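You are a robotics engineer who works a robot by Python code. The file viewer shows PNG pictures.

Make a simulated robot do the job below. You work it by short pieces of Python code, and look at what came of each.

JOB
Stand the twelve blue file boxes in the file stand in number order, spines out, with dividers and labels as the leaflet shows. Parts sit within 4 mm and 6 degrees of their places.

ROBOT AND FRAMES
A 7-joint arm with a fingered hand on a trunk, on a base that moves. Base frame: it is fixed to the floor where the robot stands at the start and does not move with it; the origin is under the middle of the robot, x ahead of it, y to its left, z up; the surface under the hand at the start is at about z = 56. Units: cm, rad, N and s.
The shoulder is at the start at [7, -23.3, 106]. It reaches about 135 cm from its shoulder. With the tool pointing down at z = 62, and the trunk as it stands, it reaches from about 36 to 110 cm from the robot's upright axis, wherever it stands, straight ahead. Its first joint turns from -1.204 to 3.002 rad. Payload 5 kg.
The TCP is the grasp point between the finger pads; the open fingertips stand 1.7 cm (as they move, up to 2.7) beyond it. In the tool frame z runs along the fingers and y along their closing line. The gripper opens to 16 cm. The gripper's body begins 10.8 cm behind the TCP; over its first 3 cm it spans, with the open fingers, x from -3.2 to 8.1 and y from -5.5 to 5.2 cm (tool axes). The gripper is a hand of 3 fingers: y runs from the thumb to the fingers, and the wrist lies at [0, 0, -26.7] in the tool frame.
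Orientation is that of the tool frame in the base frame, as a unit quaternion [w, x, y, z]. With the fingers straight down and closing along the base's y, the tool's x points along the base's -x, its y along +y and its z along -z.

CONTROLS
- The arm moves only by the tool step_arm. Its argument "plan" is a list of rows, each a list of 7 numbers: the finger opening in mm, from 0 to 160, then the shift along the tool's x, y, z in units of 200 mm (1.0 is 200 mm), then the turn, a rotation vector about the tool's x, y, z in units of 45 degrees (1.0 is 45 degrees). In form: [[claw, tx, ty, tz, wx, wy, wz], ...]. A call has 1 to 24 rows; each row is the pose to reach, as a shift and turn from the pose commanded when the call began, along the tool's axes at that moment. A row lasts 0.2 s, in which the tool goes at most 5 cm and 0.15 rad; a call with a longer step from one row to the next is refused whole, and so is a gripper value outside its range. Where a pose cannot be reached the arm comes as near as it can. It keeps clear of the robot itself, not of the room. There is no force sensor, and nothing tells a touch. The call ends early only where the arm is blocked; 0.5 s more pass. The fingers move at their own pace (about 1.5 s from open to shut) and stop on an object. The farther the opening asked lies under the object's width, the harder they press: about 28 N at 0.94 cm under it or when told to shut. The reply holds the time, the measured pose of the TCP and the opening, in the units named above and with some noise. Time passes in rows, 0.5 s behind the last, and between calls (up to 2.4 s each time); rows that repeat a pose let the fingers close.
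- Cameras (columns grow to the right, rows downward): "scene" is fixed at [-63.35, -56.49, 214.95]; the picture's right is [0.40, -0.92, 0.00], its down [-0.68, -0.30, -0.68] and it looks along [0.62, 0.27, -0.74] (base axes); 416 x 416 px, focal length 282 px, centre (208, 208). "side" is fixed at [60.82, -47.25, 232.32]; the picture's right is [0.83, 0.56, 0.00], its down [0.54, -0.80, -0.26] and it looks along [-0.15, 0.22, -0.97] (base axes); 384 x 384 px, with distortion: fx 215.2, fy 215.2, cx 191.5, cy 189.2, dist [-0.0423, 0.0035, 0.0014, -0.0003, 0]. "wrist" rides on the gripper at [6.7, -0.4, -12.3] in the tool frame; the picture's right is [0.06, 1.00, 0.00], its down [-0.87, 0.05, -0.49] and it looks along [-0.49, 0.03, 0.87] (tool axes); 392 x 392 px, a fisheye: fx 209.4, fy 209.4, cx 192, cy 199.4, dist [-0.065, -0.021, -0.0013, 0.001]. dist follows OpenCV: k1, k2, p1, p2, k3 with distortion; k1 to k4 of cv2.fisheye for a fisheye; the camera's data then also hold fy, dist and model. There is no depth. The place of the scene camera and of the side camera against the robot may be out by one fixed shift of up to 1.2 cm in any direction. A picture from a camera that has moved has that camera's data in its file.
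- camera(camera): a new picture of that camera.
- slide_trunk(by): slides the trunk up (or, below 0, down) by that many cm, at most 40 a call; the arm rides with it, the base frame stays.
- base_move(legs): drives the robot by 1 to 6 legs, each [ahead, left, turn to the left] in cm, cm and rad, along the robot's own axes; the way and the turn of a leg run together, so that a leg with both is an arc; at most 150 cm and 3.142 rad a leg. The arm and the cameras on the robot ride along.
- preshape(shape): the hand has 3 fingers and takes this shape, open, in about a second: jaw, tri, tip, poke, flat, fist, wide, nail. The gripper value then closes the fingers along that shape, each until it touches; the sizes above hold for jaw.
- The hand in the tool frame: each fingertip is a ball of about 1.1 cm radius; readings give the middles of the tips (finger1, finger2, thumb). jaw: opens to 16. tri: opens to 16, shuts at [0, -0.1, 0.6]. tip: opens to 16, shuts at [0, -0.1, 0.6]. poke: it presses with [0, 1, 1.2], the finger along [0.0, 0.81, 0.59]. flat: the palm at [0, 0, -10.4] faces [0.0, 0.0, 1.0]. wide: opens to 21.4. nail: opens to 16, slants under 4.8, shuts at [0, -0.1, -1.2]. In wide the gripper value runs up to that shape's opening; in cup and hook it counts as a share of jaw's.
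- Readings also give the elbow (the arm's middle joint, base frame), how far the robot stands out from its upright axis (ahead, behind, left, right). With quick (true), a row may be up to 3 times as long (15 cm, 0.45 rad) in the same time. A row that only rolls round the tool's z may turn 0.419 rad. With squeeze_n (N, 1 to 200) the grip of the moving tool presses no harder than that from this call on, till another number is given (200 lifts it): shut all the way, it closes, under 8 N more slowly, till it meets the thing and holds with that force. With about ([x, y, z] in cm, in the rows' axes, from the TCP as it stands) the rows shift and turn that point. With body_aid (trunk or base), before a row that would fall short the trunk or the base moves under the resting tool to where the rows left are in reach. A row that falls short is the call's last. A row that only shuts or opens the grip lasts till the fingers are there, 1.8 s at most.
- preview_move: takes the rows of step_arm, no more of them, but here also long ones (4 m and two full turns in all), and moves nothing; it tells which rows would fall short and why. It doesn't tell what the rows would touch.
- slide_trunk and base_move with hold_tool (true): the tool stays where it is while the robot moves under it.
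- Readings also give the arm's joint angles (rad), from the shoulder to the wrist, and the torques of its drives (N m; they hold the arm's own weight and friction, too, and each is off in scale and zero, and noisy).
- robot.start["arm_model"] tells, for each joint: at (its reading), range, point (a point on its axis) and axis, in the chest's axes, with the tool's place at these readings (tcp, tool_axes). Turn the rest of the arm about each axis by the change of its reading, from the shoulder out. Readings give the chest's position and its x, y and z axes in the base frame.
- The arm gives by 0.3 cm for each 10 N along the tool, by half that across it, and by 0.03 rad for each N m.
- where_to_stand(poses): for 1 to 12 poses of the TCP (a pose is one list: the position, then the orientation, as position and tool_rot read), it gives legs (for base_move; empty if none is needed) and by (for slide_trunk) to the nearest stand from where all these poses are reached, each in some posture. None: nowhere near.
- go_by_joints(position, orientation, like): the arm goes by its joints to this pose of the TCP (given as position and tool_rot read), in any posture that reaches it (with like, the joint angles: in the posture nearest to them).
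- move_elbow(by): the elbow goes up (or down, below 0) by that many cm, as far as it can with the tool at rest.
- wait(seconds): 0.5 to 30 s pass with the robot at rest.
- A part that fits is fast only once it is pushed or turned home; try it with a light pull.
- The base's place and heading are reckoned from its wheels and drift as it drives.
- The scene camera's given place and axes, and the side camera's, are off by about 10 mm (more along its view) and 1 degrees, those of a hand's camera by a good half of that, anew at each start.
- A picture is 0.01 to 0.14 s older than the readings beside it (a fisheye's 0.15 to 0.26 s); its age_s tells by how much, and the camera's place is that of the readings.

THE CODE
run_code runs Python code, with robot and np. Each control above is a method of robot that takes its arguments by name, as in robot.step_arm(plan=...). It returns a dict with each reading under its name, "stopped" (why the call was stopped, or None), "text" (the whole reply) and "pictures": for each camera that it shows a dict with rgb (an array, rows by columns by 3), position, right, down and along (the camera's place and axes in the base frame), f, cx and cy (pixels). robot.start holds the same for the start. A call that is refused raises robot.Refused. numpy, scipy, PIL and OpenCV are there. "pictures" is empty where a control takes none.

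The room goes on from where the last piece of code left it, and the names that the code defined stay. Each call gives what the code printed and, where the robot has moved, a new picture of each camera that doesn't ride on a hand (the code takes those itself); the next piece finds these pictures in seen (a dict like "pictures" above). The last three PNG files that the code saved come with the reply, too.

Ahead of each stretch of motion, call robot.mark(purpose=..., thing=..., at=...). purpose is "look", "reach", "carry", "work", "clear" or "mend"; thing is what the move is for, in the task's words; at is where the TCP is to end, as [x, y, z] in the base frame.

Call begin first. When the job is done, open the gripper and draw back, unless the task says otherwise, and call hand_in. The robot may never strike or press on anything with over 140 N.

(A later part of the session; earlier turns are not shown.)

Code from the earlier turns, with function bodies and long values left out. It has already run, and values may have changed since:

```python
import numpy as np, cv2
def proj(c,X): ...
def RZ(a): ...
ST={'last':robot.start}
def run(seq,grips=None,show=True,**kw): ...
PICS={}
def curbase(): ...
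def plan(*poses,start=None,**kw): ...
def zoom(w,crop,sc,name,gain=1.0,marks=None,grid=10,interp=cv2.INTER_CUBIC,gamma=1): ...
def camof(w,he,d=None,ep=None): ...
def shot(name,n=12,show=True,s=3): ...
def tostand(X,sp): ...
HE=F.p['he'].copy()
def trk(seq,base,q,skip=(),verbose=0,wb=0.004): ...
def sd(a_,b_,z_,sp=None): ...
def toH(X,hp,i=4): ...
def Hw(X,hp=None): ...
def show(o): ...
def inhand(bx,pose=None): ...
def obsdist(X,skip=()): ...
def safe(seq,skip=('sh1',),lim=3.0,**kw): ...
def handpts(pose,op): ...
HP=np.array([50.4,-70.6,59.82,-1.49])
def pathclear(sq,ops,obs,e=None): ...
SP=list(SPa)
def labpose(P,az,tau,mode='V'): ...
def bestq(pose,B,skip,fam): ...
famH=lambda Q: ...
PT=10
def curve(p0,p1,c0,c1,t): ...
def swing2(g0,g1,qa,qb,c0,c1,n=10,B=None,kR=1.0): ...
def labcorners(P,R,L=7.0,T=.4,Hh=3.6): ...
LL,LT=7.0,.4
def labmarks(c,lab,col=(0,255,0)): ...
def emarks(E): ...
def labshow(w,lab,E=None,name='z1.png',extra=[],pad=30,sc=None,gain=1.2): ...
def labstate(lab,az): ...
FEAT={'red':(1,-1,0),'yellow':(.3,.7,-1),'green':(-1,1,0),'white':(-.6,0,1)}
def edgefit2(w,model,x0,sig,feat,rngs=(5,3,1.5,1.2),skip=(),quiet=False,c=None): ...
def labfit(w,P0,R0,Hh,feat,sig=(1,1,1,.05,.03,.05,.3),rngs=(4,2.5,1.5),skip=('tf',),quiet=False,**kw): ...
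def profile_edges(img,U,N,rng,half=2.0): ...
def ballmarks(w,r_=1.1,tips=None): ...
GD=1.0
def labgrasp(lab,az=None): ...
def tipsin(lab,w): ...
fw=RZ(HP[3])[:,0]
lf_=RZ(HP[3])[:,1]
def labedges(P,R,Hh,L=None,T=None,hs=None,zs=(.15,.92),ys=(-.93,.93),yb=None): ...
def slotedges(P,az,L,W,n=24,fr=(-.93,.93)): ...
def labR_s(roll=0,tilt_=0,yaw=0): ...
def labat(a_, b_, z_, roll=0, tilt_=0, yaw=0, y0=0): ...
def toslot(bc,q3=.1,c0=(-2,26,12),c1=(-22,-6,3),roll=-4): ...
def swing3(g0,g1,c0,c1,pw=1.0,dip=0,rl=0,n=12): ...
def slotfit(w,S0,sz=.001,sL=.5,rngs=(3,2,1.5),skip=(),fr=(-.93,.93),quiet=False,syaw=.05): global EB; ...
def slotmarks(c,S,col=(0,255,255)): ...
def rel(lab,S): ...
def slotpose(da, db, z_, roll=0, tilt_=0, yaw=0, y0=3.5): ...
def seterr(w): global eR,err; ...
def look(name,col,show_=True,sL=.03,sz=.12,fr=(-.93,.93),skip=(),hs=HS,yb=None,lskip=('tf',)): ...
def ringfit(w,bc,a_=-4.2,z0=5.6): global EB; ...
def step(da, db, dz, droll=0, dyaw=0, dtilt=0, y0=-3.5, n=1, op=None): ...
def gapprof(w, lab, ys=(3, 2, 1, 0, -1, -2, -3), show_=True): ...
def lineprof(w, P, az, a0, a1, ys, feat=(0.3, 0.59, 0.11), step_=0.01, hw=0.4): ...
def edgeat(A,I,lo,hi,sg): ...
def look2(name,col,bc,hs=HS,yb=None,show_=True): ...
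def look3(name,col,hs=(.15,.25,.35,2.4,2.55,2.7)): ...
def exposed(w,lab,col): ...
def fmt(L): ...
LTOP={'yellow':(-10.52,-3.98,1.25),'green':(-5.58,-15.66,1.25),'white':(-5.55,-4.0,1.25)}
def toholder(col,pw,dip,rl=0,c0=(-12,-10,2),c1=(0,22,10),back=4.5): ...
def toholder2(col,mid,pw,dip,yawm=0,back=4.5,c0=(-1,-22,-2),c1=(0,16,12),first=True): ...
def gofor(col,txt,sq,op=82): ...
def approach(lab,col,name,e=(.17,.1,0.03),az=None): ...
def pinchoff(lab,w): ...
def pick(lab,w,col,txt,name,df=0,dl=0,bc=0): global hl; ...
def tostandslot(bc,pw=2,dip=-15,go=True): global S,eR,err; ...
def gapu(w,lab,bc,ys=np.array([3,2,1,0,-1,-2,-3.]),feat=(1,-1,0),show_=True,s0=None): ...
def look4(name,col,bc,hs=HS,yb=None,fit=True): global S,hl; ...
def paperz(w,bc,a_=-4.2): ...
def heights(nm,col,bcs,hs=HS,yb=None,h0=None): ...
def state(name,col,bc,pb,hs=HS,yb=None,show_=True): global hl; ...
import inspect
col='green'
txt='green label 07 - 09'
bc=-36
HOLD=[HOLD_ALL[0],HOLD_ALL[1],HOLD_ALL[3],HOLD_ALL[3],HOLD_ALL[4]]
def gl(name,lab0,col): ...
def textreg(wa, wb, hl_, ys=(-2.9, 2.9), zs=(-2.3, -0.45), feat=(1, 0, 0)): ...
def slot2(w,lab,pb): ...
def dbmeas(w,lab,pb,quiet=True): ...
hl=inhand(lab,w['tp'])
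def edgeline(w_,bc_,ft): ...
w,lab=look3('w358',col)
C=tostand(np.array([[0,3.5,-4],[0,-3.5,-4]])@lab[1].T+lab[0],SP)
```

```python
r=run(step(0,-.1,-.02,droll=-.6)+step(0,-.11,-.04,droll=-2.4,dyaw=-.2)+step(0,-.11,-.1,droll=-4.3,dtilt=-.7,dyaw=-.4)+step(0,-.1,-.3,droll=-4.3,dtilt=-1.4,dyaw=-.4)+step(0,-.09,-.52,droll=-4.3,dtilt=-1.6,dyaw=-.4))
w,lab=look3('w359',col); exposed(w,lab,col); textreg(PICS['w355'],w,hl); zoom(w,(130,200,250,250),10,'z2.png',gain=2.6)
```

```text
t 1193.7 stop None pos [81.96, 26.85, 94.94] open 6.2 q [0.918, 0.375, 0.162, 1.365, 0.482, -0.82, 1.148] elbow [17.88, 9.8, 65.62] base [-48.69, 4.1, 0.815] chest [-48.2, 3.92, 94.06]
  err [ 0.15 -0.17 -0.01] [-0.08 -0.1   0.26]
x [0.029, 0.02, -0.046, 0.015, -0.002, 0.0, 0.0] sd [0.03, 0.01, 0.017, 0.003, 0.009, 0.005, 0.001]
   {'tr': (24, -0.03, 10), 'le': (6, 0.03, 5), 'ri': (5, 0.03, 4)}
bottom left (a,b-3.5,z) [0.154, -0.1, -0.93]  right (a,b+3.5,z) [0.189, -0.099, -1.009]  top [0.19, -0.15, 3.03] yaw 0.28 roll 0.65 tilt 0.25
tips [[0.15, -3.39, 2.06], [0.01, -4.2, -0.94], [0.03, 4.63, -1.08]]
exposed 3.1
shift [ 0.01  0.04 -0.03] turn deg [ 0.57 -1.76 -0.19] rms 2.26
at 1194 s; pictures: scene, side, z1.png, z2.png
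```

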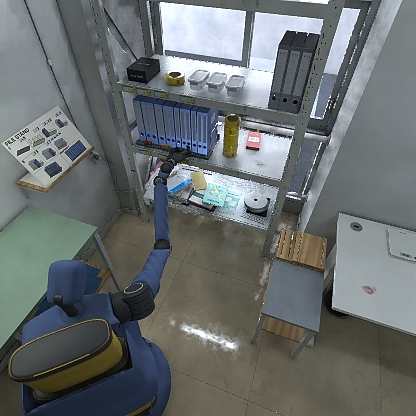

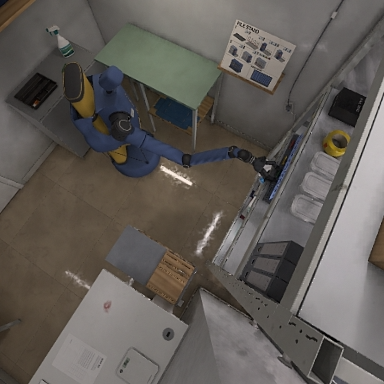

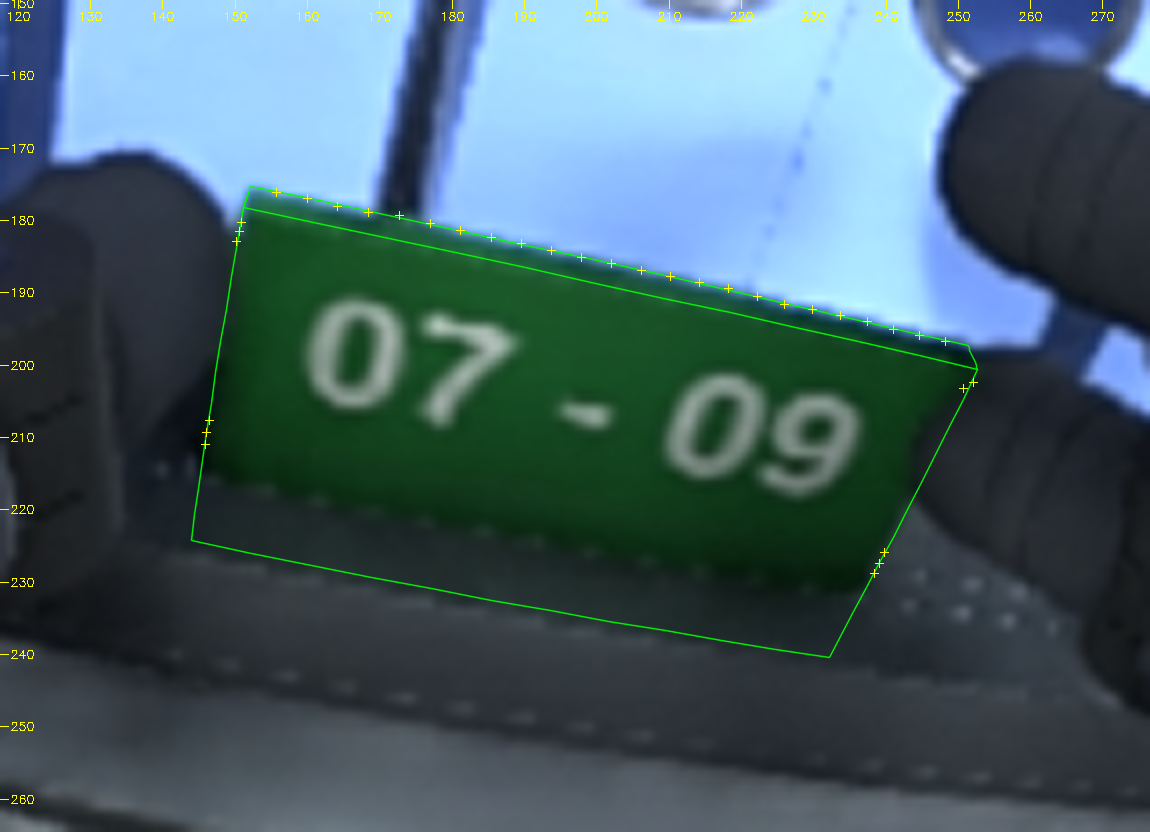

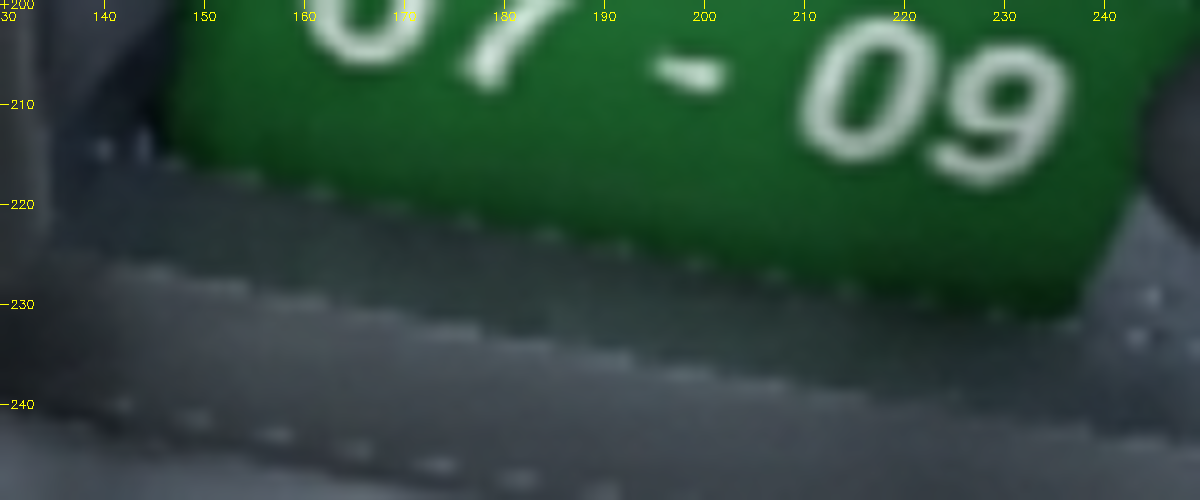

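```python
r=run(step(0,0,-.22,droll=-.2)+step(0,0,-.44,droll=-.4))
w,lab=look3('w360',col,hs=(.15,.25,.35,2.3,2.45,2.6)); exposed(w,lab,col); textreg(PICS['w359'],w,hl)
```

```text
t 1194.4 stop None pos [81.93, 26.82, 94.5] open 6.24 q [0.913, 0.374, 0.168, 1.367, 0.476, -0.815, 1.152] elbow [18.05, 9.8, 65.26] base [-48.69, 4.1, 0.815] chest [-48.21, 3.94, 94.06]
  err [ 0.12 -0.22  0.02] [ 0.23 -0.07  0.18]
x [0.04, 0.049, -0.074, 0.025, -0.002, -0.0, 0.0] sd [0.028, 0.01, 0.016, 0.003, 0.009, 0.005, 0.001]
   {'tr': (24, -0.01, 9), 'le': (6, -0.01, 5), 'ri': (5, 0.02, 3)}
bottom left (a,b-3.5,z) [0.118, -0.099, -1.321]  right (a,b+3.5,z) [0.146, -0.097, -1.47]  top [0.15, -0.18, 2.6] yaw 0.23 roll 1.22 tilt 0.21
tips [[0.14, -3.4, 2.12], [0.0, -4.24, -0.87], [0.02, 4.59, -1.1]]
exposed 2.84
shift [-0.    0.04 -0.02] turn deg [0.82 1.11 0.36] rms 1.79
at 1194 s; pictures: scene, side, z1.png
```

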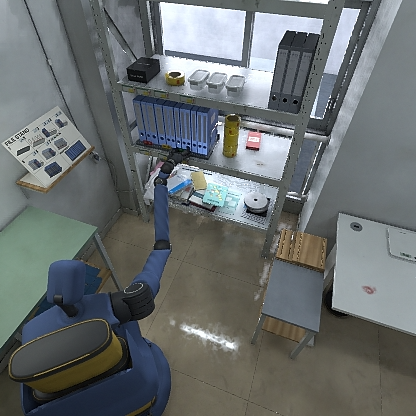

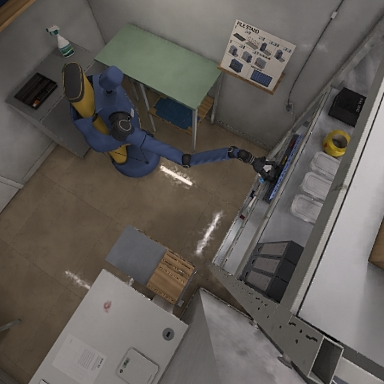

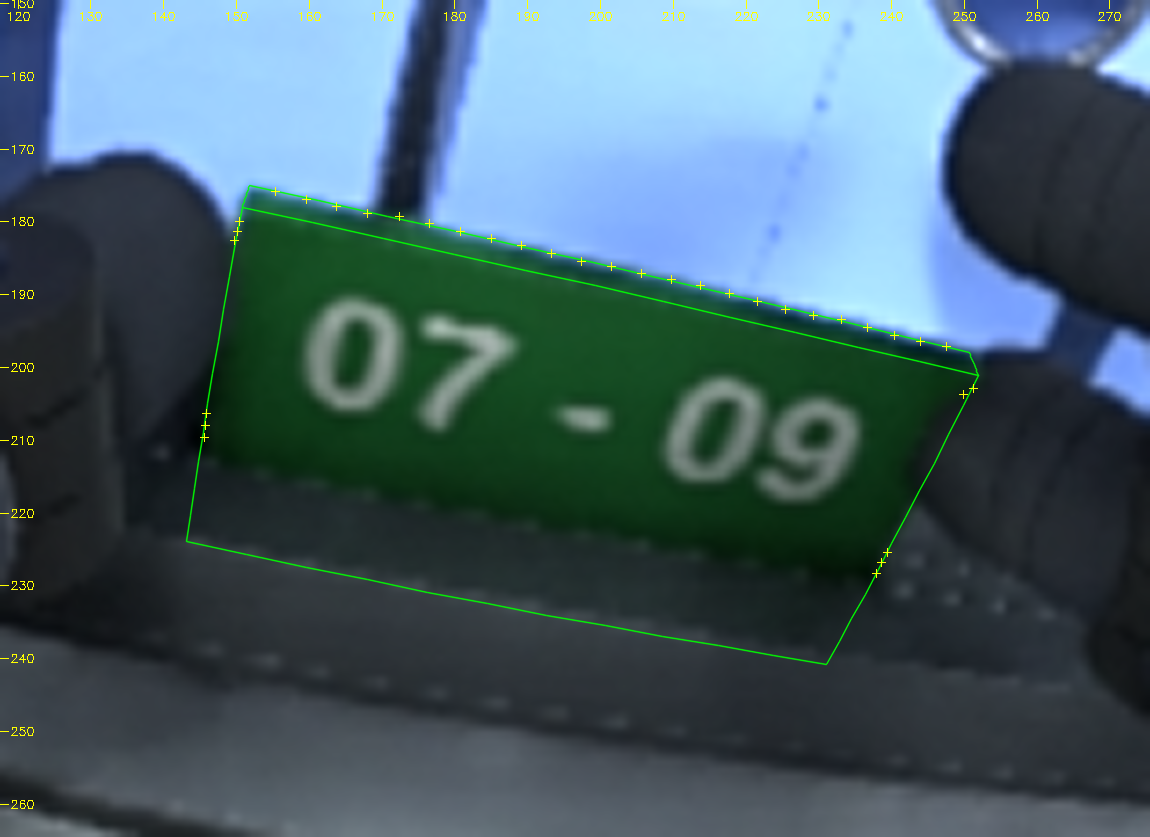

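```python
r=run(step(0,0,-.05,droll=-1.0))
c0=ST['cmd']; A_=RZ(SP[3])
sq=[(c0[0]+[0,0,.05],c0[1])]+[(c0[0]+A_@np.array(d),c0[1]) for d in ([-.1,0,.15],[-1.5,0,.7],[-4,0,1.8])]
o=safe(sq,skip=('stack','trolley'))
robot.mark(purpose='clear',thing=txt,at=[float(x) for x in sq[-1][0]])
r=run([sq[0]],[82]); r=run(sq[1:],82)
w=shot('w361',show=False)
lab,E=labfit(w,sd(-6.3,bc,2.85,SP),RZ(SP[3]),2.85,col,sig=(.5,.5,.5,.03,.02,.03,.2),rngs=(6,4,2.5,1.5)); print(tostand(lab[0],SP),lab[2]); labstate(lab,SP[3]); labshow(w,lab,E,pad=50,gain=1.5)
```

```text
t 1195.1 stop None pos [82.12, 26.86, 94.49] open 6.18 q [0.911, 0.379, 0.159, 1.365, 0.482, -0.82, 1.14] elbow [18.39, 9.57, 65.34] base [-48.69, 4.1, 0.815] chest [-48.2, 3.92, 94.06]
  err [ 0.31 -0.25  0.13] [0.32 0.22 0.12]
{'ok': True, 'q': array([ 0.86,  0.46,  0.05,  1.46,  0.52, -0.93,  1.24]), 'm': 0.82, 'cl': (6.3, 'sh1', 0)}
t 1196.0 stop None pos [82.1, 26.89, 94.51] open 8.13 q [0.911, 0.379, 0.159, 1.365, 0.482, -0.82, 1.14] elbow [18.39, 9.57, 65.34] base [-48.69, 4.1, 0.815] chest [-48.2, 3.92, 94.06]
  err [ 0.29 -0.22  0.1 ] [0.08 0.22 0.21]
t 1197.1 stop None pos [77.98, 26.3, 96.16] open 8.13 q [0.883, 0.379, 0.136, 1.475, 0.552, -0.897, 1.087] elbow [17.37, 9.3, 64.15] base [-48.69, 4.1, 0.815] chest [-48.22, 3.92, 94.06]
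  err [ 0.15 -0.41 -0.  ] [0.08 0.22 0.21]
x [-0.304, -0.131, -0.057, 0.004, 0.019, 0.001, -0.024] sd [0.053, 0.017, 0.028, 0.008, 0.018, 0.014, 0.028]
   {'tr': (24, -0.02, 11), 'bo': (24, -0.01, 4), 'le': (10, -0.01, 7), 'ri': (10, 0.0, 8)}
[[ -6.6  -36.13   2.79]] 2.82616919906027
top centre [82.42 26.52 94.79] yaw 0.08 roll(left end up) 0.22 tilt(top back) 1.11 h 2.83
at 1197 s; pictures: scene, side, z1.png
```

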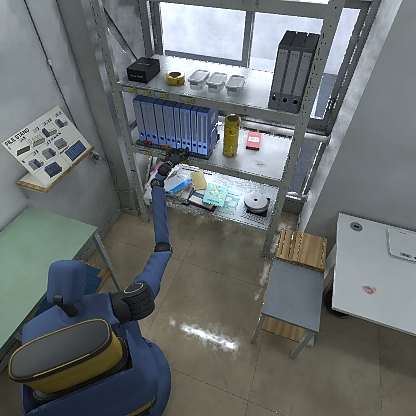

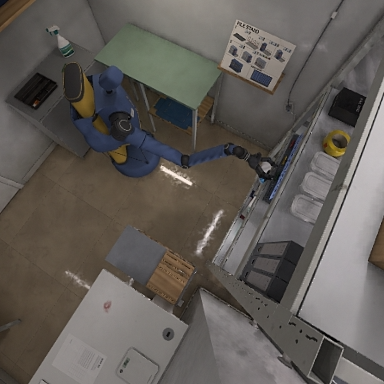

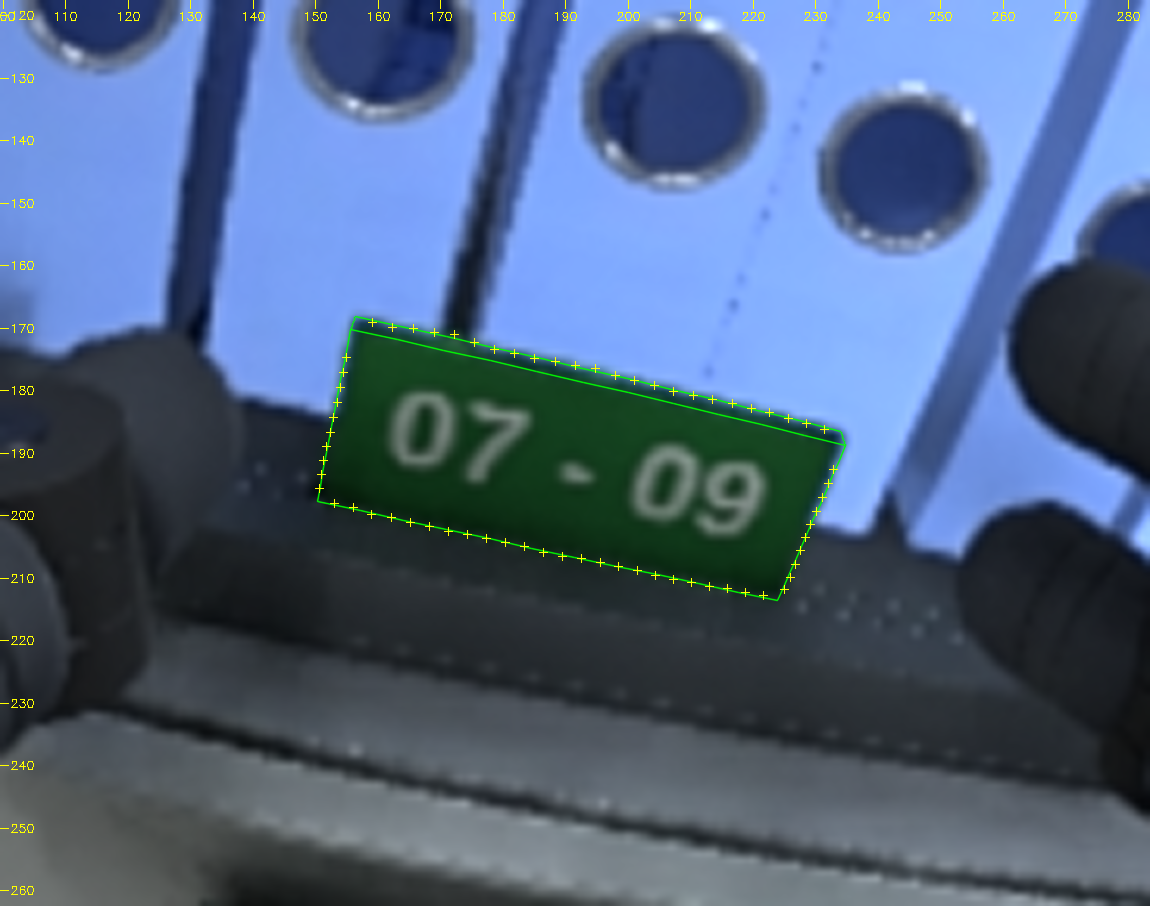

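```python
col='white'; txt='white label 10 - 12'; bc=-48
LTOP['white']=(-5.6,-3.9,1.25)
g=labpose(Hw(np.array(LTOP[col])-[0,0,GD]),HP[3],PT,'H')
for mid in [(-17,-52,6),(-18,-56,5),(-19,-60,4)]:
    for pw,dip,yw in [(.55,-20,8),(.45,-20,8),(.55,-25,12),(.7,-20,12)]:
        sq,o=toholder2(col,mid,pw,dip,yw,c1=(-10,14,8))
        o2=trk(sq+plan(g,start=sq[-1]) if 'start' in inspect.signature(plan).parameters else sq+[(0.5*(sq[-1][0]+g[0]),g[1]),g],curbase(),ST['last']['joint angles'],('stack','trolley'))
        print(mid,pw,dip,yw,len(sq),show(o2))
```

```text
(-17, -52, 6) 0.55 -20 8 25 {'ok': True, 'q': array([1.17, 0.65, 1.76, 0.89, 0.3 , 0.64, 0.34]), 'm': 0.52, 'cl': (12.3, 'sh1', 0)}
(-17, -52, 6) 0.45 -20 8 26 {'ok': True, 'q': array([1.16, 0.65, 1.75, 0.89, 0.32, 0.64, 0.36]), 'm': 0.57, 'cl': (12.2, 'sh1', 0)}
(-17, -52, 6) 0.55 -25 12 26 {'ok': True, 'q': array([1.17, 0.65, 1.77, 0.89, 0.29, 0.64, 0.33]), 'm': 0.54, 'cl': (12.2, 'sh1', 0)}
(-17, -52, 6) 0.7 -20 12 25 {'ok': True, 'q': array([1.14, 0.65, 1.71, 0.88, 0.39, 0.63, 0.42]), 'm': 0.53, 'cl': (12.2, 'sh1', 0)}
(-18, -56, 5) 0.55 -20 8 26 {'ok': True, 'q': array([1.21, 0.65, 1.83, 0.9 , 0.18, 0.66, 0.24]), 'm': 0.57, 'cl': (12.1, 'sh1', 0)}
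(-18, -56, 5) 0.45 -20 8 26 {'ok': True, 'q': array([1.15, 0.65, 1.73, 0.88, 0.36, 0.63, 0.4 ]), 'm': 0.55, 'cl': (12.1, 'sh1', 0)}
(-18, -56, 5) 0.55 -25 12 26 {'ok': True, 'q': array([ 1.27,  0.67,  1.95,  0.91, -0.01,  0.66,  0.07]), 'm': 0.41, 'cl': (12.1, 'sh1', 0)}
(-18, -56, 5) 0.7 -20 12 25 {'ok': True, 'q': array([1.17, 0.65, 1.76, 0.89, 0.3 , 0.64, 0.34]), 'm': 0.55, 'cl': (12.1, 'sh1', 0)}
(-19, -60, 4) 0.55 -20 8 26 {'ok': True, 'q': array([1.22, 0.66, 1.86, 0.9 , 0.14, 0.66, 0.2 ]), 'm': 0.57, 'cl': (12.0, 'sh1', 0)}
(-19, -60, 4) 0.45 -20 8 27 {'ok': True, 'q': array([ 1.34,  0.7 ,  2.09,  0.9 , -0.24,  0.65, -0.14]), 'm': 0.28, 'cl': (12.0, 'sh1', 0)}
(-19, -60, 4) 0.55 -25 12 26 {'ok': True, 'q': array([ 1.32,  0.69,  2.04,  0.9 , -0.17,  0.66, -0.07]), 'm': 0.27, 'cl': (12.1, 'sh1', 0)}
(-19, -60, 4) 0.7 -20 12 25 {'ok': True, 'q': array([1.2 , 0.65, 1.82, 0.9 , 0.2 , 0.65, 0.25]), 'm': 0.57, 'cl': (12.0, 'sh1', 0)}
at 1197 s; pictures: none, as the robot has not moved
```

```python
sq,o=toholder2(col,(-17,-52,6),.7,-20,12,c1=(-10,14,8))
r=gofor(col,txt,sq)
w=shot('w362',show=False)
lab,E=labfit(w,Hw(np.array(LTOP[col])),RZ(HP[3]),2.88,col,sig=(1,1,1,.02,.03,.05,.1),rngs=(6,4,2.5,1.5)); labstate(lab,HP[3]); print(toH(lab[0],HP)); labshow(w,lab,E,pad=50,gain=1.0)
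```

```text
{'ok': True, 'q': array([1.18, 0.57, 1.66, 0.99, 0.42, 0.61, 0.41]), 'm': 0.53, 'cl': (12.2, 'sh1', 0)}
25 7.0
hand clear [6.4, 8.2, 9.0, 9.6, 11.6, 14.0, 15.0, 17.1, 19.8, 22.8, 26.2, 29.9, 33.7, 32.2, 28.3, 24.4, 20.4, 16.6, 13.0, 10.0, 7.5, 5.7, 4.1, 3.2, 2.9]
t 1203.1 stop None pos [66.12, -58.95, 63.47] open 8.17 q [1.127, 0.555, 1.546, 1.0, 0.565, 0.555, 0.529] elbow [25.21, 0.5, 75.04] base [-48.7, 4.1, 0.815] chest [-48.2, 3.67, 94.14]
  err [ 0.46 -0.14  0.15] [-0.11  0.03  0.05]
x [-0.091, 0.163, 0.084, 0.002, -0.041, 0.006, -0.092] sd [0.052, 0.018, 0.033, 0.008, 0.022, 0.011, 0.044]
   {'tr': (24, 0.0, 28), 'bo': (24, -0.01, 15), 'le': (10, 0.02, 18), 'ri': (10, 0.03, 12)}
top centre [ 66.15 -63.62  61.15] yaw 0.32 roll(left end up) 0.10 tilt(top back) -2.34 h 2.79
[[-5.69 -3.74  1.33]]
at 1203 s; pictures: scene, side, z1.png
```

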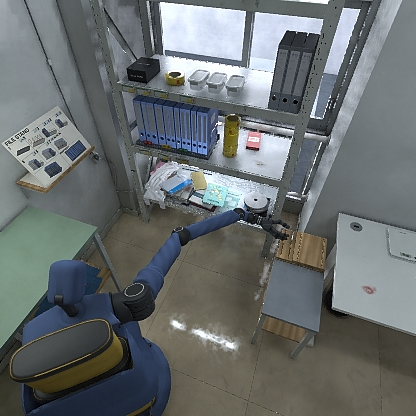

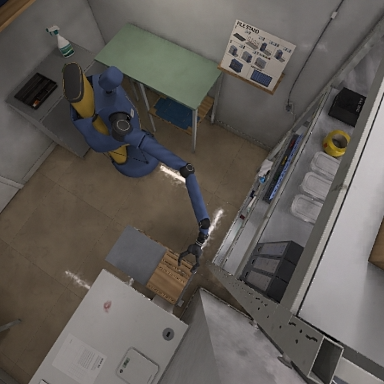

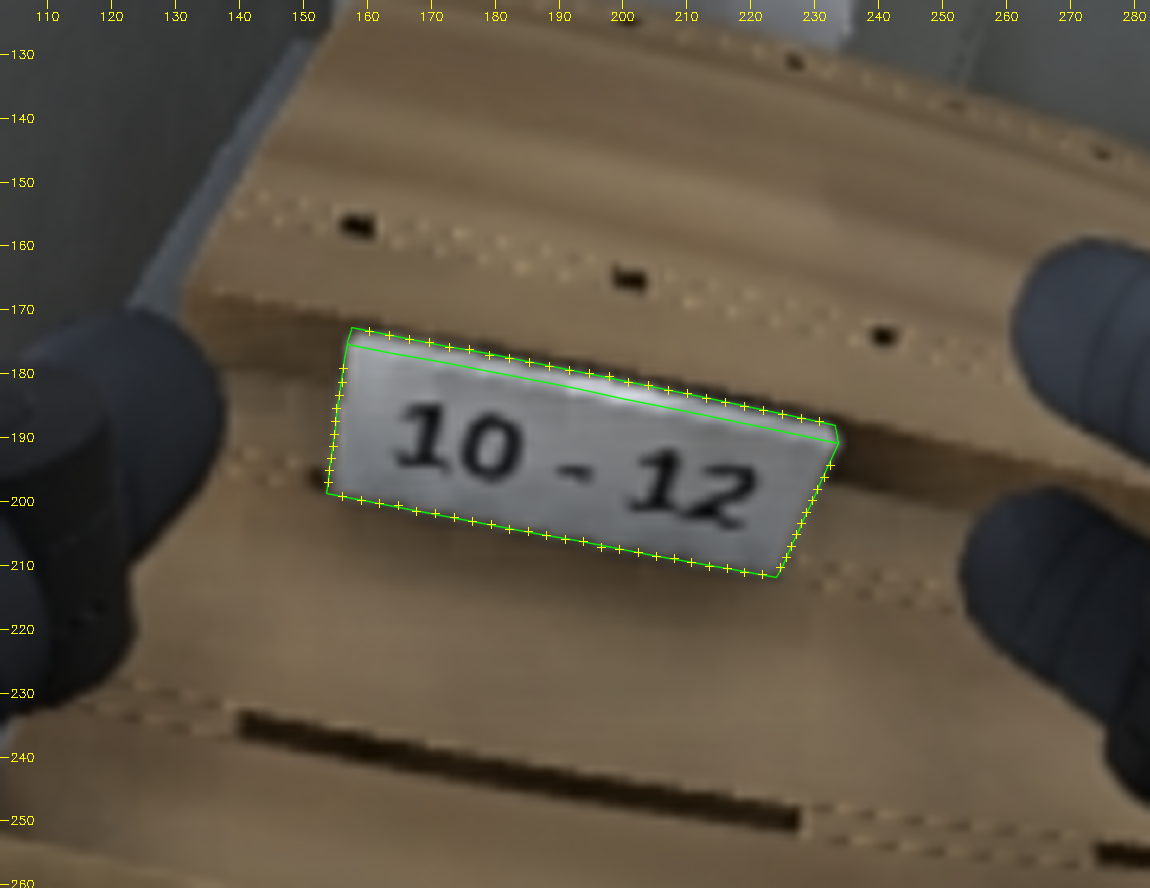

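```python
lab,E=labfit(w,lab[0],lab[1],2.88,col,sig=(1,1,1,.02,.06,.05,.02),rngs=(4,2.5,1.5)); labstate(lab,HP[3]); print(toH(lab[0],HP))
g=labgrasp(lab,HP[3]+np.radians(.2)); e=np.array([.33,-.15,.08])+.17*fw
sq=plan((g[0]-e-2*fw+[0,0,.5],g[1]),(g[0]-e,g[1]),v=2); o=safe(sq,skip=('stack','trolley')); pathclear(sq,79,HOLD[:2],np.zeros(3))
r=run(sq,list(np.linspace(ST['grip'],77,len(sq))))
def gl(name,lab0,col):
    w=shot(name,show=False)
    l_,E=labfit(w,lab0[0],lab0[1],2.88,col,sig=(1,1,1,.02,.04,.03,.03),hs=(.15,.25,.35,2.3,2.45,2.6),rngs=(7,5,3,2,1.5),quiet=True)
    labstate(l_,HP[3]); print(name,pinchoff(l_,w),toH(l_[0],HP),proj(camof(w,HE),labcorners(l_[0],l_[1],LL,LT,l_[2]))[[0,1,4,5]].round(1).tolist()); labshow(w,l_,E,extra=ballmarks(w),pad=35,gain=1.2); return w,l_
w,lab2=gl('w363',lab,col)
```

```text
x [-0.062, 0.005, 0.036, -0.002, -0.044, -0.003, -0.002] sd [0.043, 0.018, 0.03, 0.008, 0.01, 0.01, 0.019]
   {'tr': (24, 0.0, 28), 'bo': (24, -0.01, 15), 'le': (10, 0.01, 18), 'ri': (10, 0.01, 12)}
top centre [ 66.15 -63.55  61.19] yaw 0.15 roll(left end up) -0.03 tilt(top back) -4.85 h 2.88
[[-5.75 -3.73  1.37]]
{'ok': True, 'q': array([1.08, 0.65, 1.61, 0.87, 0.54, 0.58, 0.56]), 'm': 0.84, 'cl': (16.4, 'postR', 0)}
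hand clear [1.7, 0.9, 0.5]
t 1204.2 stop None pos [66.15, -62.99, 61.15] open 7.56 q [1.094, 0.625, 1.588, 0.913, 0.546, 0.562, 0.55] elbow [25.32, -3.76, 74.36] base [-48.69, 4.1, 0.817] chest [-48.19, 3.63, 94.14]
  err [ 0.31 -0.1   0.19] [ 0.01  0.02 -0.04]
top centre [ 66.1  -63.78  61.26] yaw 0.33 roll(left end up) 0.34 tilt(top back) -4.87 h 2.87
w363 [[-0.45, 4.78, -0.92], [-0.4, -4.5, -0.87]] [[-5.53 -3.8   1.44]] [[148.7, 177.8], [249.7, 198.3], [145.7, 207.2], [234.9, 223.7]]
at 1204 s; pictures: scene, side, z1.png
```

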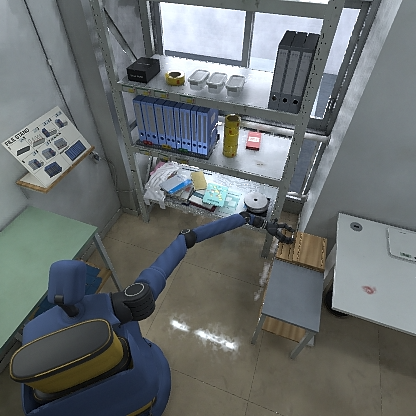

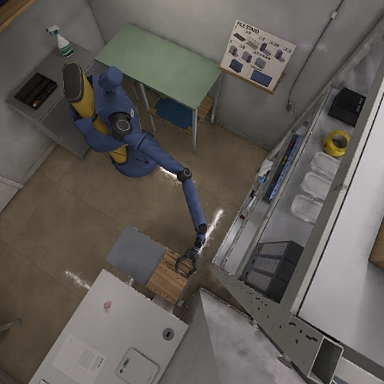

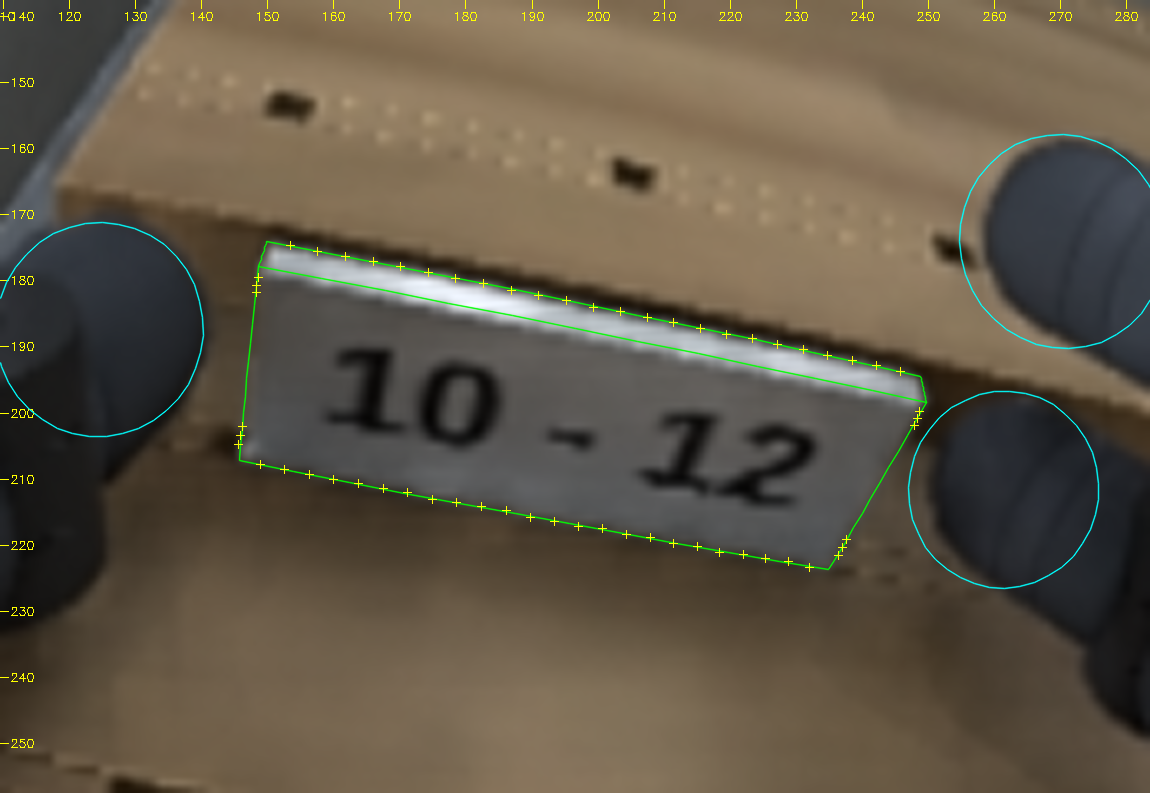

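```python
p0=(ST['cmd'][0]+fw*.48-lf_*.08+[0,0,-.13],ST['cmd'][1])
r=run([p0],[ST['grip']])
w,lab2=gl('w364',lab2,col)
```

```text
t 1205.6 stop None pos [66.05, -63.46, 60.93] open 7.66 q [1.089, 0.63, 1.592, 0.909, 0.545, 0.559, 0.55] elbow [25.52, -4.17, 74.29] base [-48.69, 4.1, 0.815] chest [-48.19, 3.63, 94.14]
  err [ 0.25 -0.08  0.1 ] [ 0.22  0.16 -0.17]
top centre [ 66.11 -63.44  61.23] yaw -0.04 roll(left end up) 0.19 tilt(top back) -4.32 h 2.86
w364 [[0.27, 4.59, -1.15], [0.37, -4.69, -1.12]] [[-5.87 -3.77  1.41]] [[143.7, 181.5], [250.3, 203.0], [141.4, 211.9], [234.9, 229.0]]
at 1206 s; pictures: scene, side, z1.png
```

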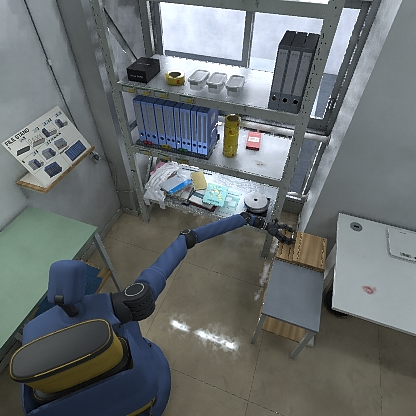

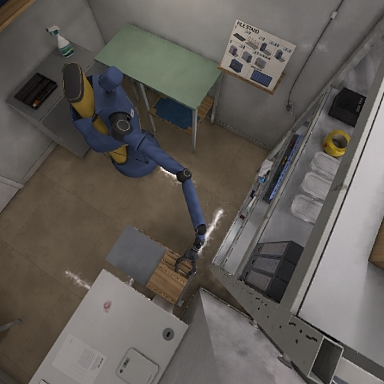

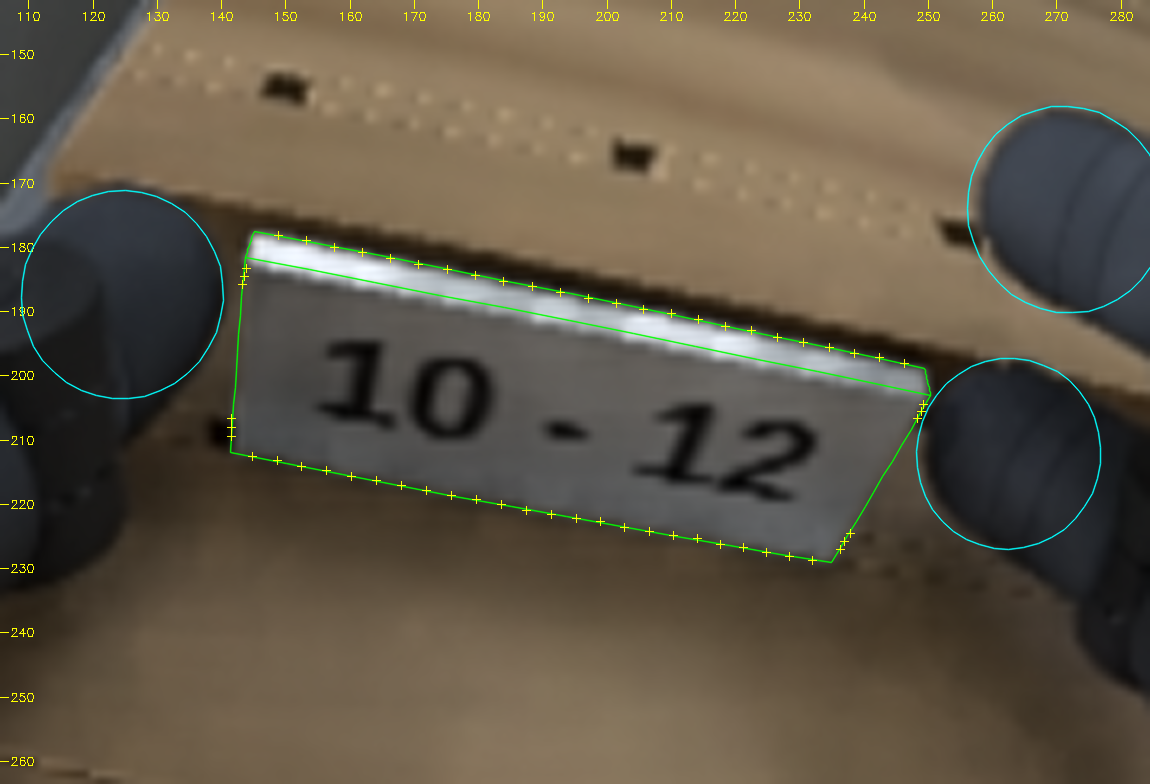

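```python
p0=(ST['cmd'][0]-fw*.25+lf_*.05+[0,0,.03],ST['cmd'][1])
r=run([p0],[ST['grip']])
w,lab2=gl('w365',lab2,col)
```

```text
t 1206.0 stop None pos [65.78, -63.34, 60.88] open 7.66 q [1.091, 0.627, 1.592, 0.915, 0.545, 0.557, 0.55] elbow [25.34, -4.16, 74.35] base [-48.69, 4.1, 0.815] chest [-48.19, 3.64, 94.14]
  err [-0.05 -0.22  0.02] [ 0.22  0.16 -0.17]
top centre [ 65.93 -63.41  61.14] yaw 0.12 roll(left end up) 0.22 tilt(top back) -4.14 h 2.86
w365 [[0.19, 4.6, -1.14], [0.27, -4.68, -1.11]] [[-5.91 -3.94  1.32]] [[144.2, 180.7], [250.2, 202.1], [141.8, 211.2], [234.9, 228.2]]
at 1206 s; pictures: scene, side, z1.png
```

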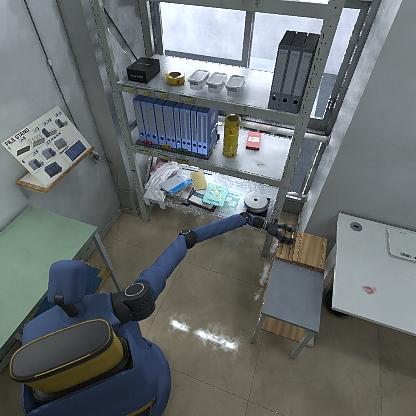

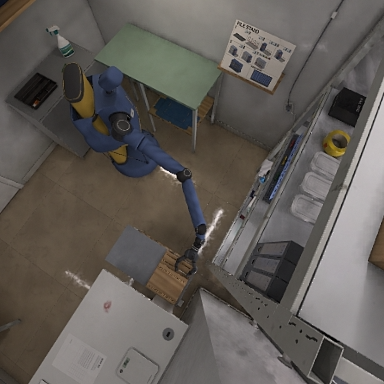

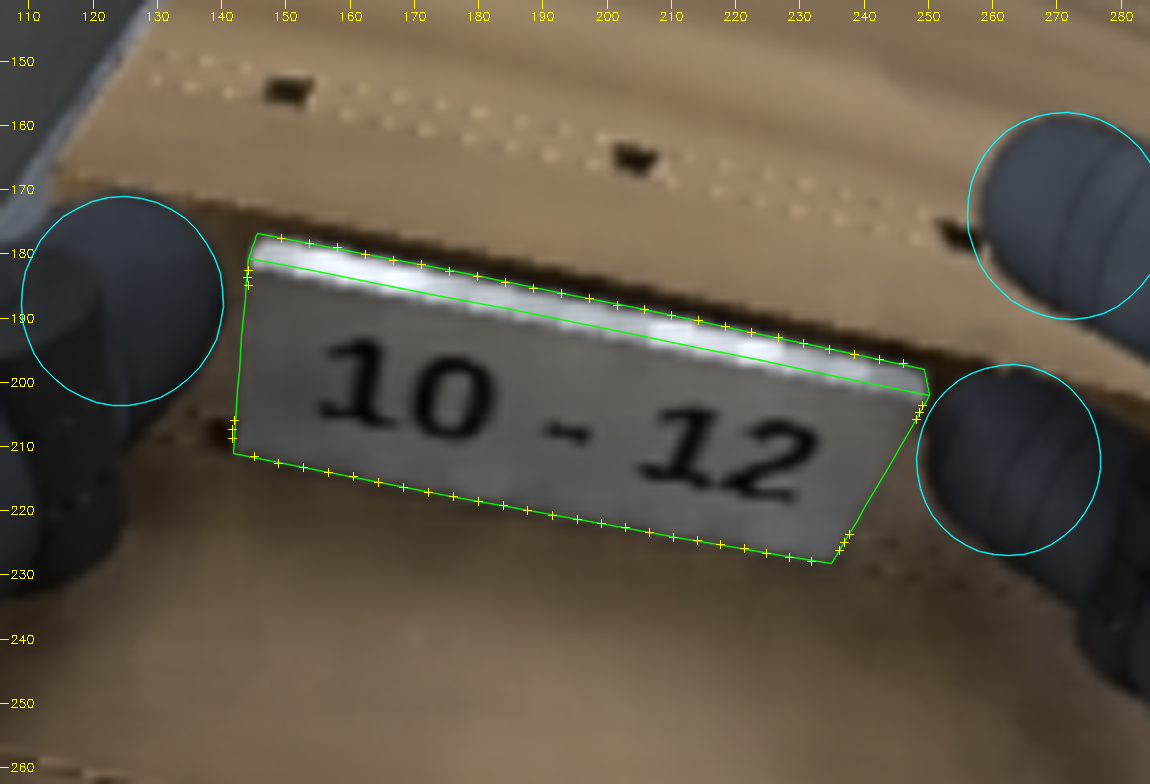

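```python
p0=(ST['cmd'][0]-fw*.13+lf_*.06+[0,0,.02],ST['cmd'][1])
r=run([p0],[ST['grip']])
w,lab2=gl('w366',lab2,col)
```

```text
t 1206.5 stop None pos [66.02, -63.1, 61.01] open 7.66 q [1.091, 0.625, 1.592, 0.915, 0.545, 0.56, 0.552] elbow [25.39, -3.98, 74.01] base [-48.69, 4.1, 0.815] chest [-48.19, 3.64, 94.14]
  err [ 0.14 -0.11  0.13] [ 0.22  0.16 -0.17]
top centre [ 66.06 -63.31  61.2 ] yaw 0.62 roll(left end up) 0.63 tilt(top back) -4.25 h 2.85
w366 [[0.11, 4.58, -1.21], [0.12, -4.7, -1.11]] [[-6.   -3.8   1.38]] [[144.5, 179.1], [249.9, 200.5], [141.7, 209.5], [234.4, 226.5]]
at 1207 s; pictures: scene, side, z1.png
```

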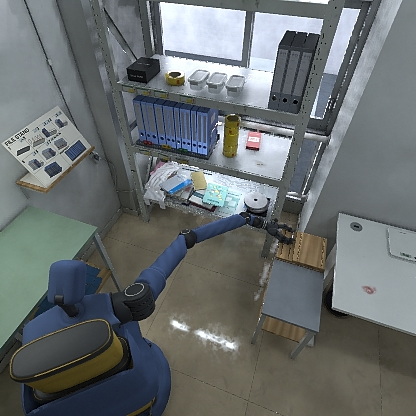

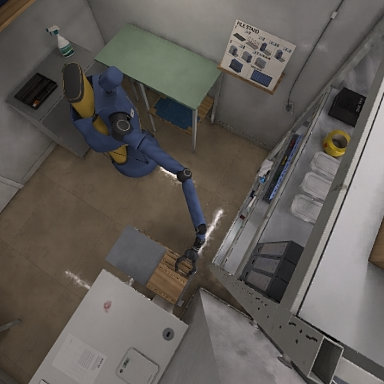

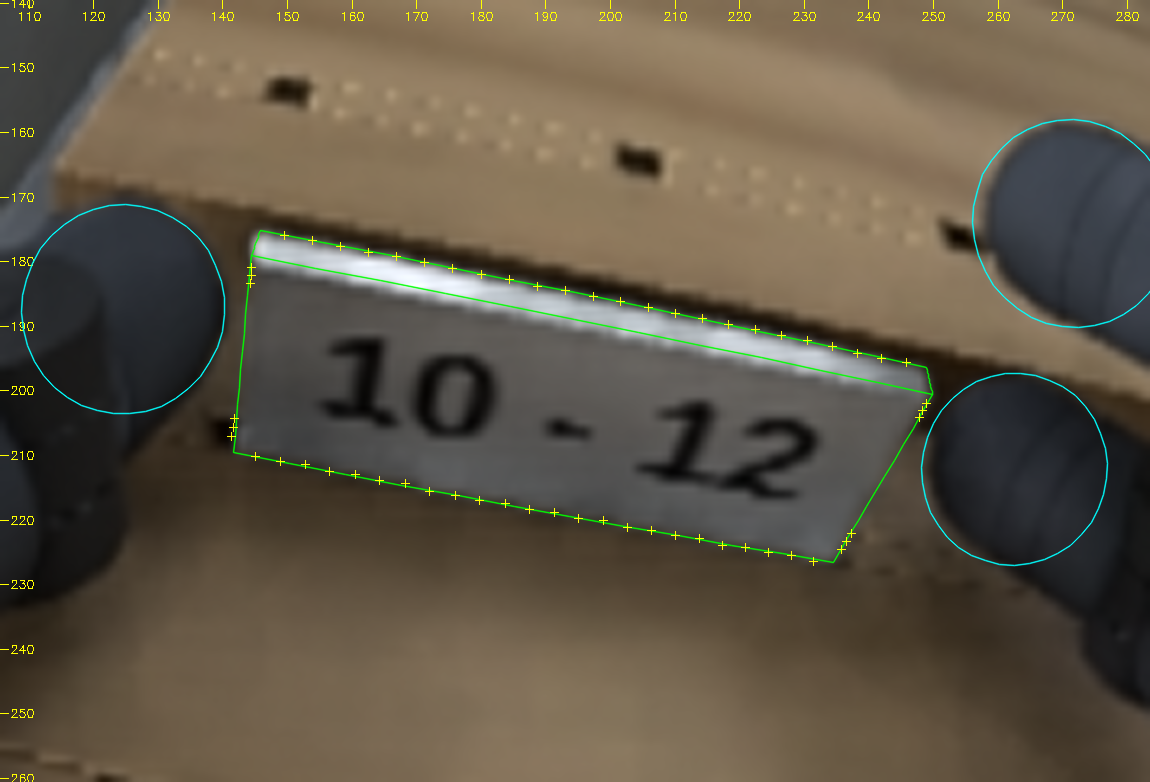

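```python
w,lab=pick(lab2,w,col,txt,'w367',df=0,dl=0.05,bc=bc)
```

```text
t 1208.1 stop None pos [66.05, -63.13, 60.97] open 6.23 q [1.093, 0.627, 1.592, 0.911, 0.545, 0.56, 0.552] elbow [25.27, -3.93, 74.04] base [-48.69, 4.1, 0.815] chest [-48.19, 3.64, 94.14]
  err [ 0.12 -0.14  0.09] [ 0.22  0.05 -0.29]
[[1.47, 3.78, 0.63], [-1.38, 4.41, 0.65], [-0.08, -4.4, 0.46]]
x [0.187, -0.11, 0.056, 0.031, 0.037, 0.015, 0.004] sd [0.056, 0.02, 0.042, 0.008, 0.018, 0.009, 0.036]
   {'tr': (24, 0.01, 27), 'bo': (24, 0.07, 9), 'le': (5, 0.09, 5), 'ri': (5, -0.05, 8)}
tips [[0.61, -3.19, 1.72], [0.03, -4.36, -0.89], [0.04, 4.53, -1.36]]
t 1209.4 stop None pos [66.12, -61.83, 64.96] open 6.36 q [1.136, 0.599, 1.541, 0.976, 0.569, 0.536, 0.515] elbow [25.89, -1.68, 75.48] base [-48.7, 4.1, 0.815] chest [-48.2, 3.64, 94.14]
  err [ 0.31 -0.34  0.08] [ 0.24  0.04 -0.06]
x [0.061, -0.011, -0.051, -0.01, 0.005, -0.02, 0.0] sd [0.029, 0.02, 0.021, 0.006, 0.004, 0.007, 0.001]
   {'tr': (24, -0.0, 18), 'bo': (24, 0.0, 16), 'le': (8, -0.02, 15), 'ri': (9, -0.02, 15)}
top centre [ 65.86 -62.2   65.19] yaw 0.48 roll(left end up) 1.77 tilt(top back) -1.75 h 4.00
tips [[0.54, -3.48, 1.75], [0.06, -4.34, -0.88], [-0.03, 4.51, -1.25]]
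at 1209 s; pictures: scene, side, z1.png
```

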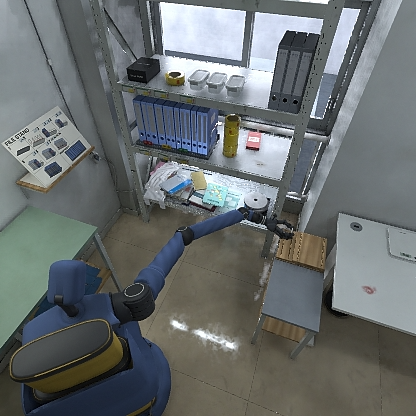

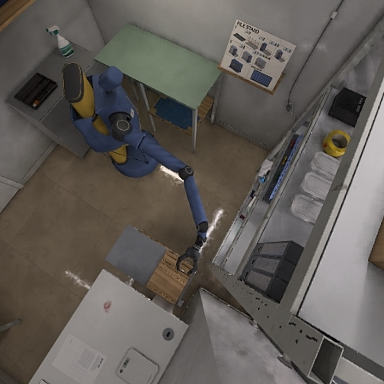

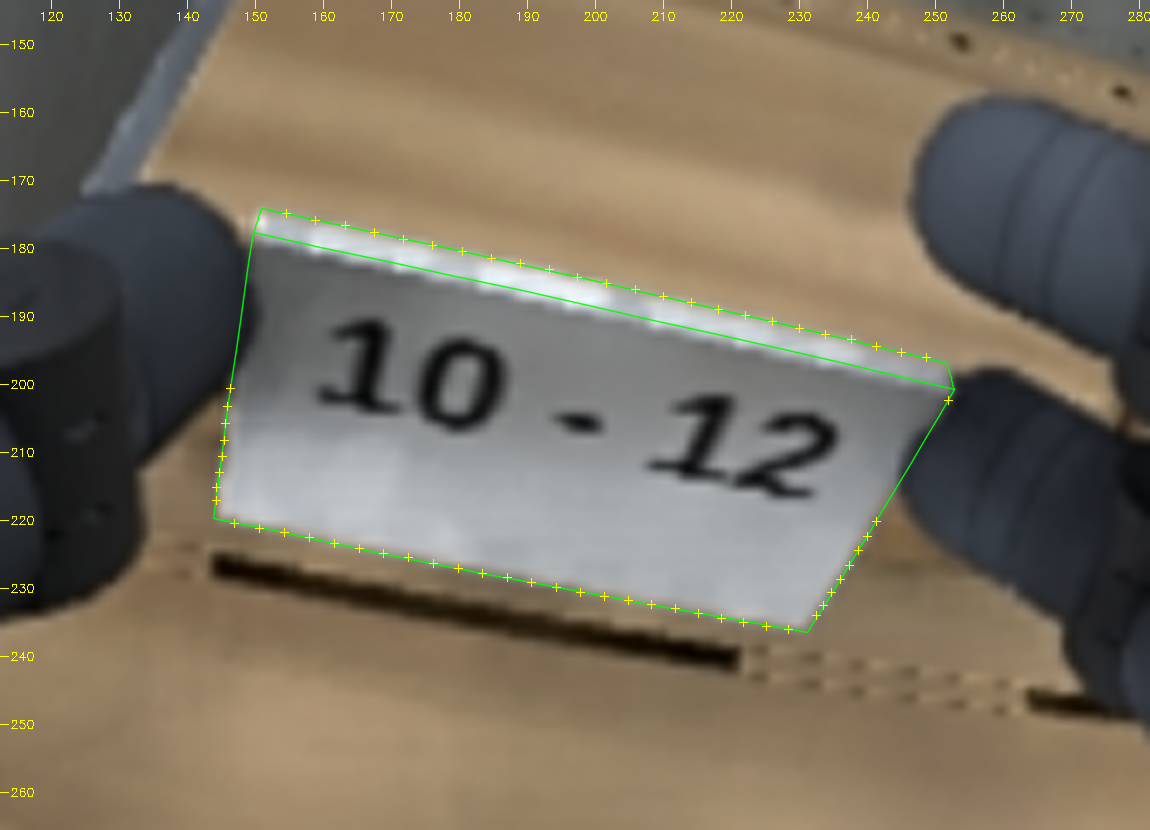

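```python
try:
    sq=tostandslot(bc)
    print([tostand(p_[0],SP)[0].round(1).tolist() for p_ in sq[-10:]])
    print([round(float(obsdist(handpts(p_,63)[0],('stack','trolley'))[0]),1) for p_ in sq])
except AssertionError as e: print('assert')
```

```text
{'ok': True, 'q': array([ 0.91,  0.46,  0.34,  1.43,  0.3 , -1.04,  1.22]), 'm': 0.63, 'cl': (8.8, 'sh1', 23)}
24 [[ 1.09  0.57  1.53  1.03  0.54  0.45  0.51]
 [ 0.87  0.28  1.44  1.69  0.04 -0.47  0.56]
 [ 1.04  0.26  1.4   1.82 -0.6  -1.05  0.92]
 [ 0.92  0.36  0.76  1.72 -0.13 -1.3   1.11]]
6.6
hand clear [5.1, 6.5, 8.2, 9.9, 11.9, 14.4, 17.3, 20.8, 24.5, 28.3, 32.0, 35.8, 32.9, 29.3, 25.8, 22.4, 19.1, 16.1, 13.3, 10.7, 8.0, 5.2, 2.9, 1.5]
[[-23.3, -77.2, 2.8], [-22.1, -73.3, 4.6], [-20.8, -69.2, 6.0], [-19.6, -65.2, 7.3], [-18.1, -61.0, 7.7], [-16.0, -57.1, 7.4], [-13.6, -53.4, 7.0], [-11.5, -49.5, 6.6], [-9.2, -47.7, 6.0], [-7.8, -47.7, 5.3]]
[15.4, 16.2, 17.0, 17.3, 17.3, 17.1, 17.3, 17.2, 16.5, 16.0, 15.5, 14.9, 14.2, 13.4, 12.5, 11.6, 11.0, 10.7, 9.8, 8.2, 6.6, 5.7, 5.0, 4.3]
at 1209 s; pictures: none, as the robot has not moved
```

```python
r=run(sq)
w=shot('w368',show=False)
zoom(w,(110,150,280,280),6.5,'z1.png',gain=1.6)
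rgb=np.asarray(w['rgb'])
for u,v in [(190,175),(190,183),(190,186),(190,192),(190,222),(190,228),(190,236),(190,242),(140,215),(150,215),(235,225),(245,228),(250,235)]: print(u,v,rgb[v,u])
```

```text
t 1215.2 stop None pos [82.69, 14.64, 97.35] open 6.37 q [0.906, 0.487, 0.297, 1.447, 0.276, -1.065, 1.286] elbow [20.51, 3.91, 66.74] base [-48.69, 4.1, 0.815] chest [-48.24, 3.76, 94.21]
  err [ 0.27 -0.29  0.07] [-0.14  0.05  0.04]
190 175 [ 82.5  109.92 168.92]
190 183 [ 83.67  91.83 105.83]
190 186 [82.17 86.08 87.33]
190 192 [81.58 84.25 84.67]
190 222 [75.25 78.58 78.92]
190 228 [65.83 68.17 68.92]
190 236 [21.75 25.5  29.17]
190 242 [24.5  27.42 31.  ]
140 215 [19.67 23.58 28.25]
150 215 [62.   64.67 64.92]
235 225 [67.42 70.08 71.5 ]
245 228 [43.25 47.58 52.25]
250 235 [51.42 56.17 62.  ]
at 1215 s; pictures: scene, side, z1.png
```

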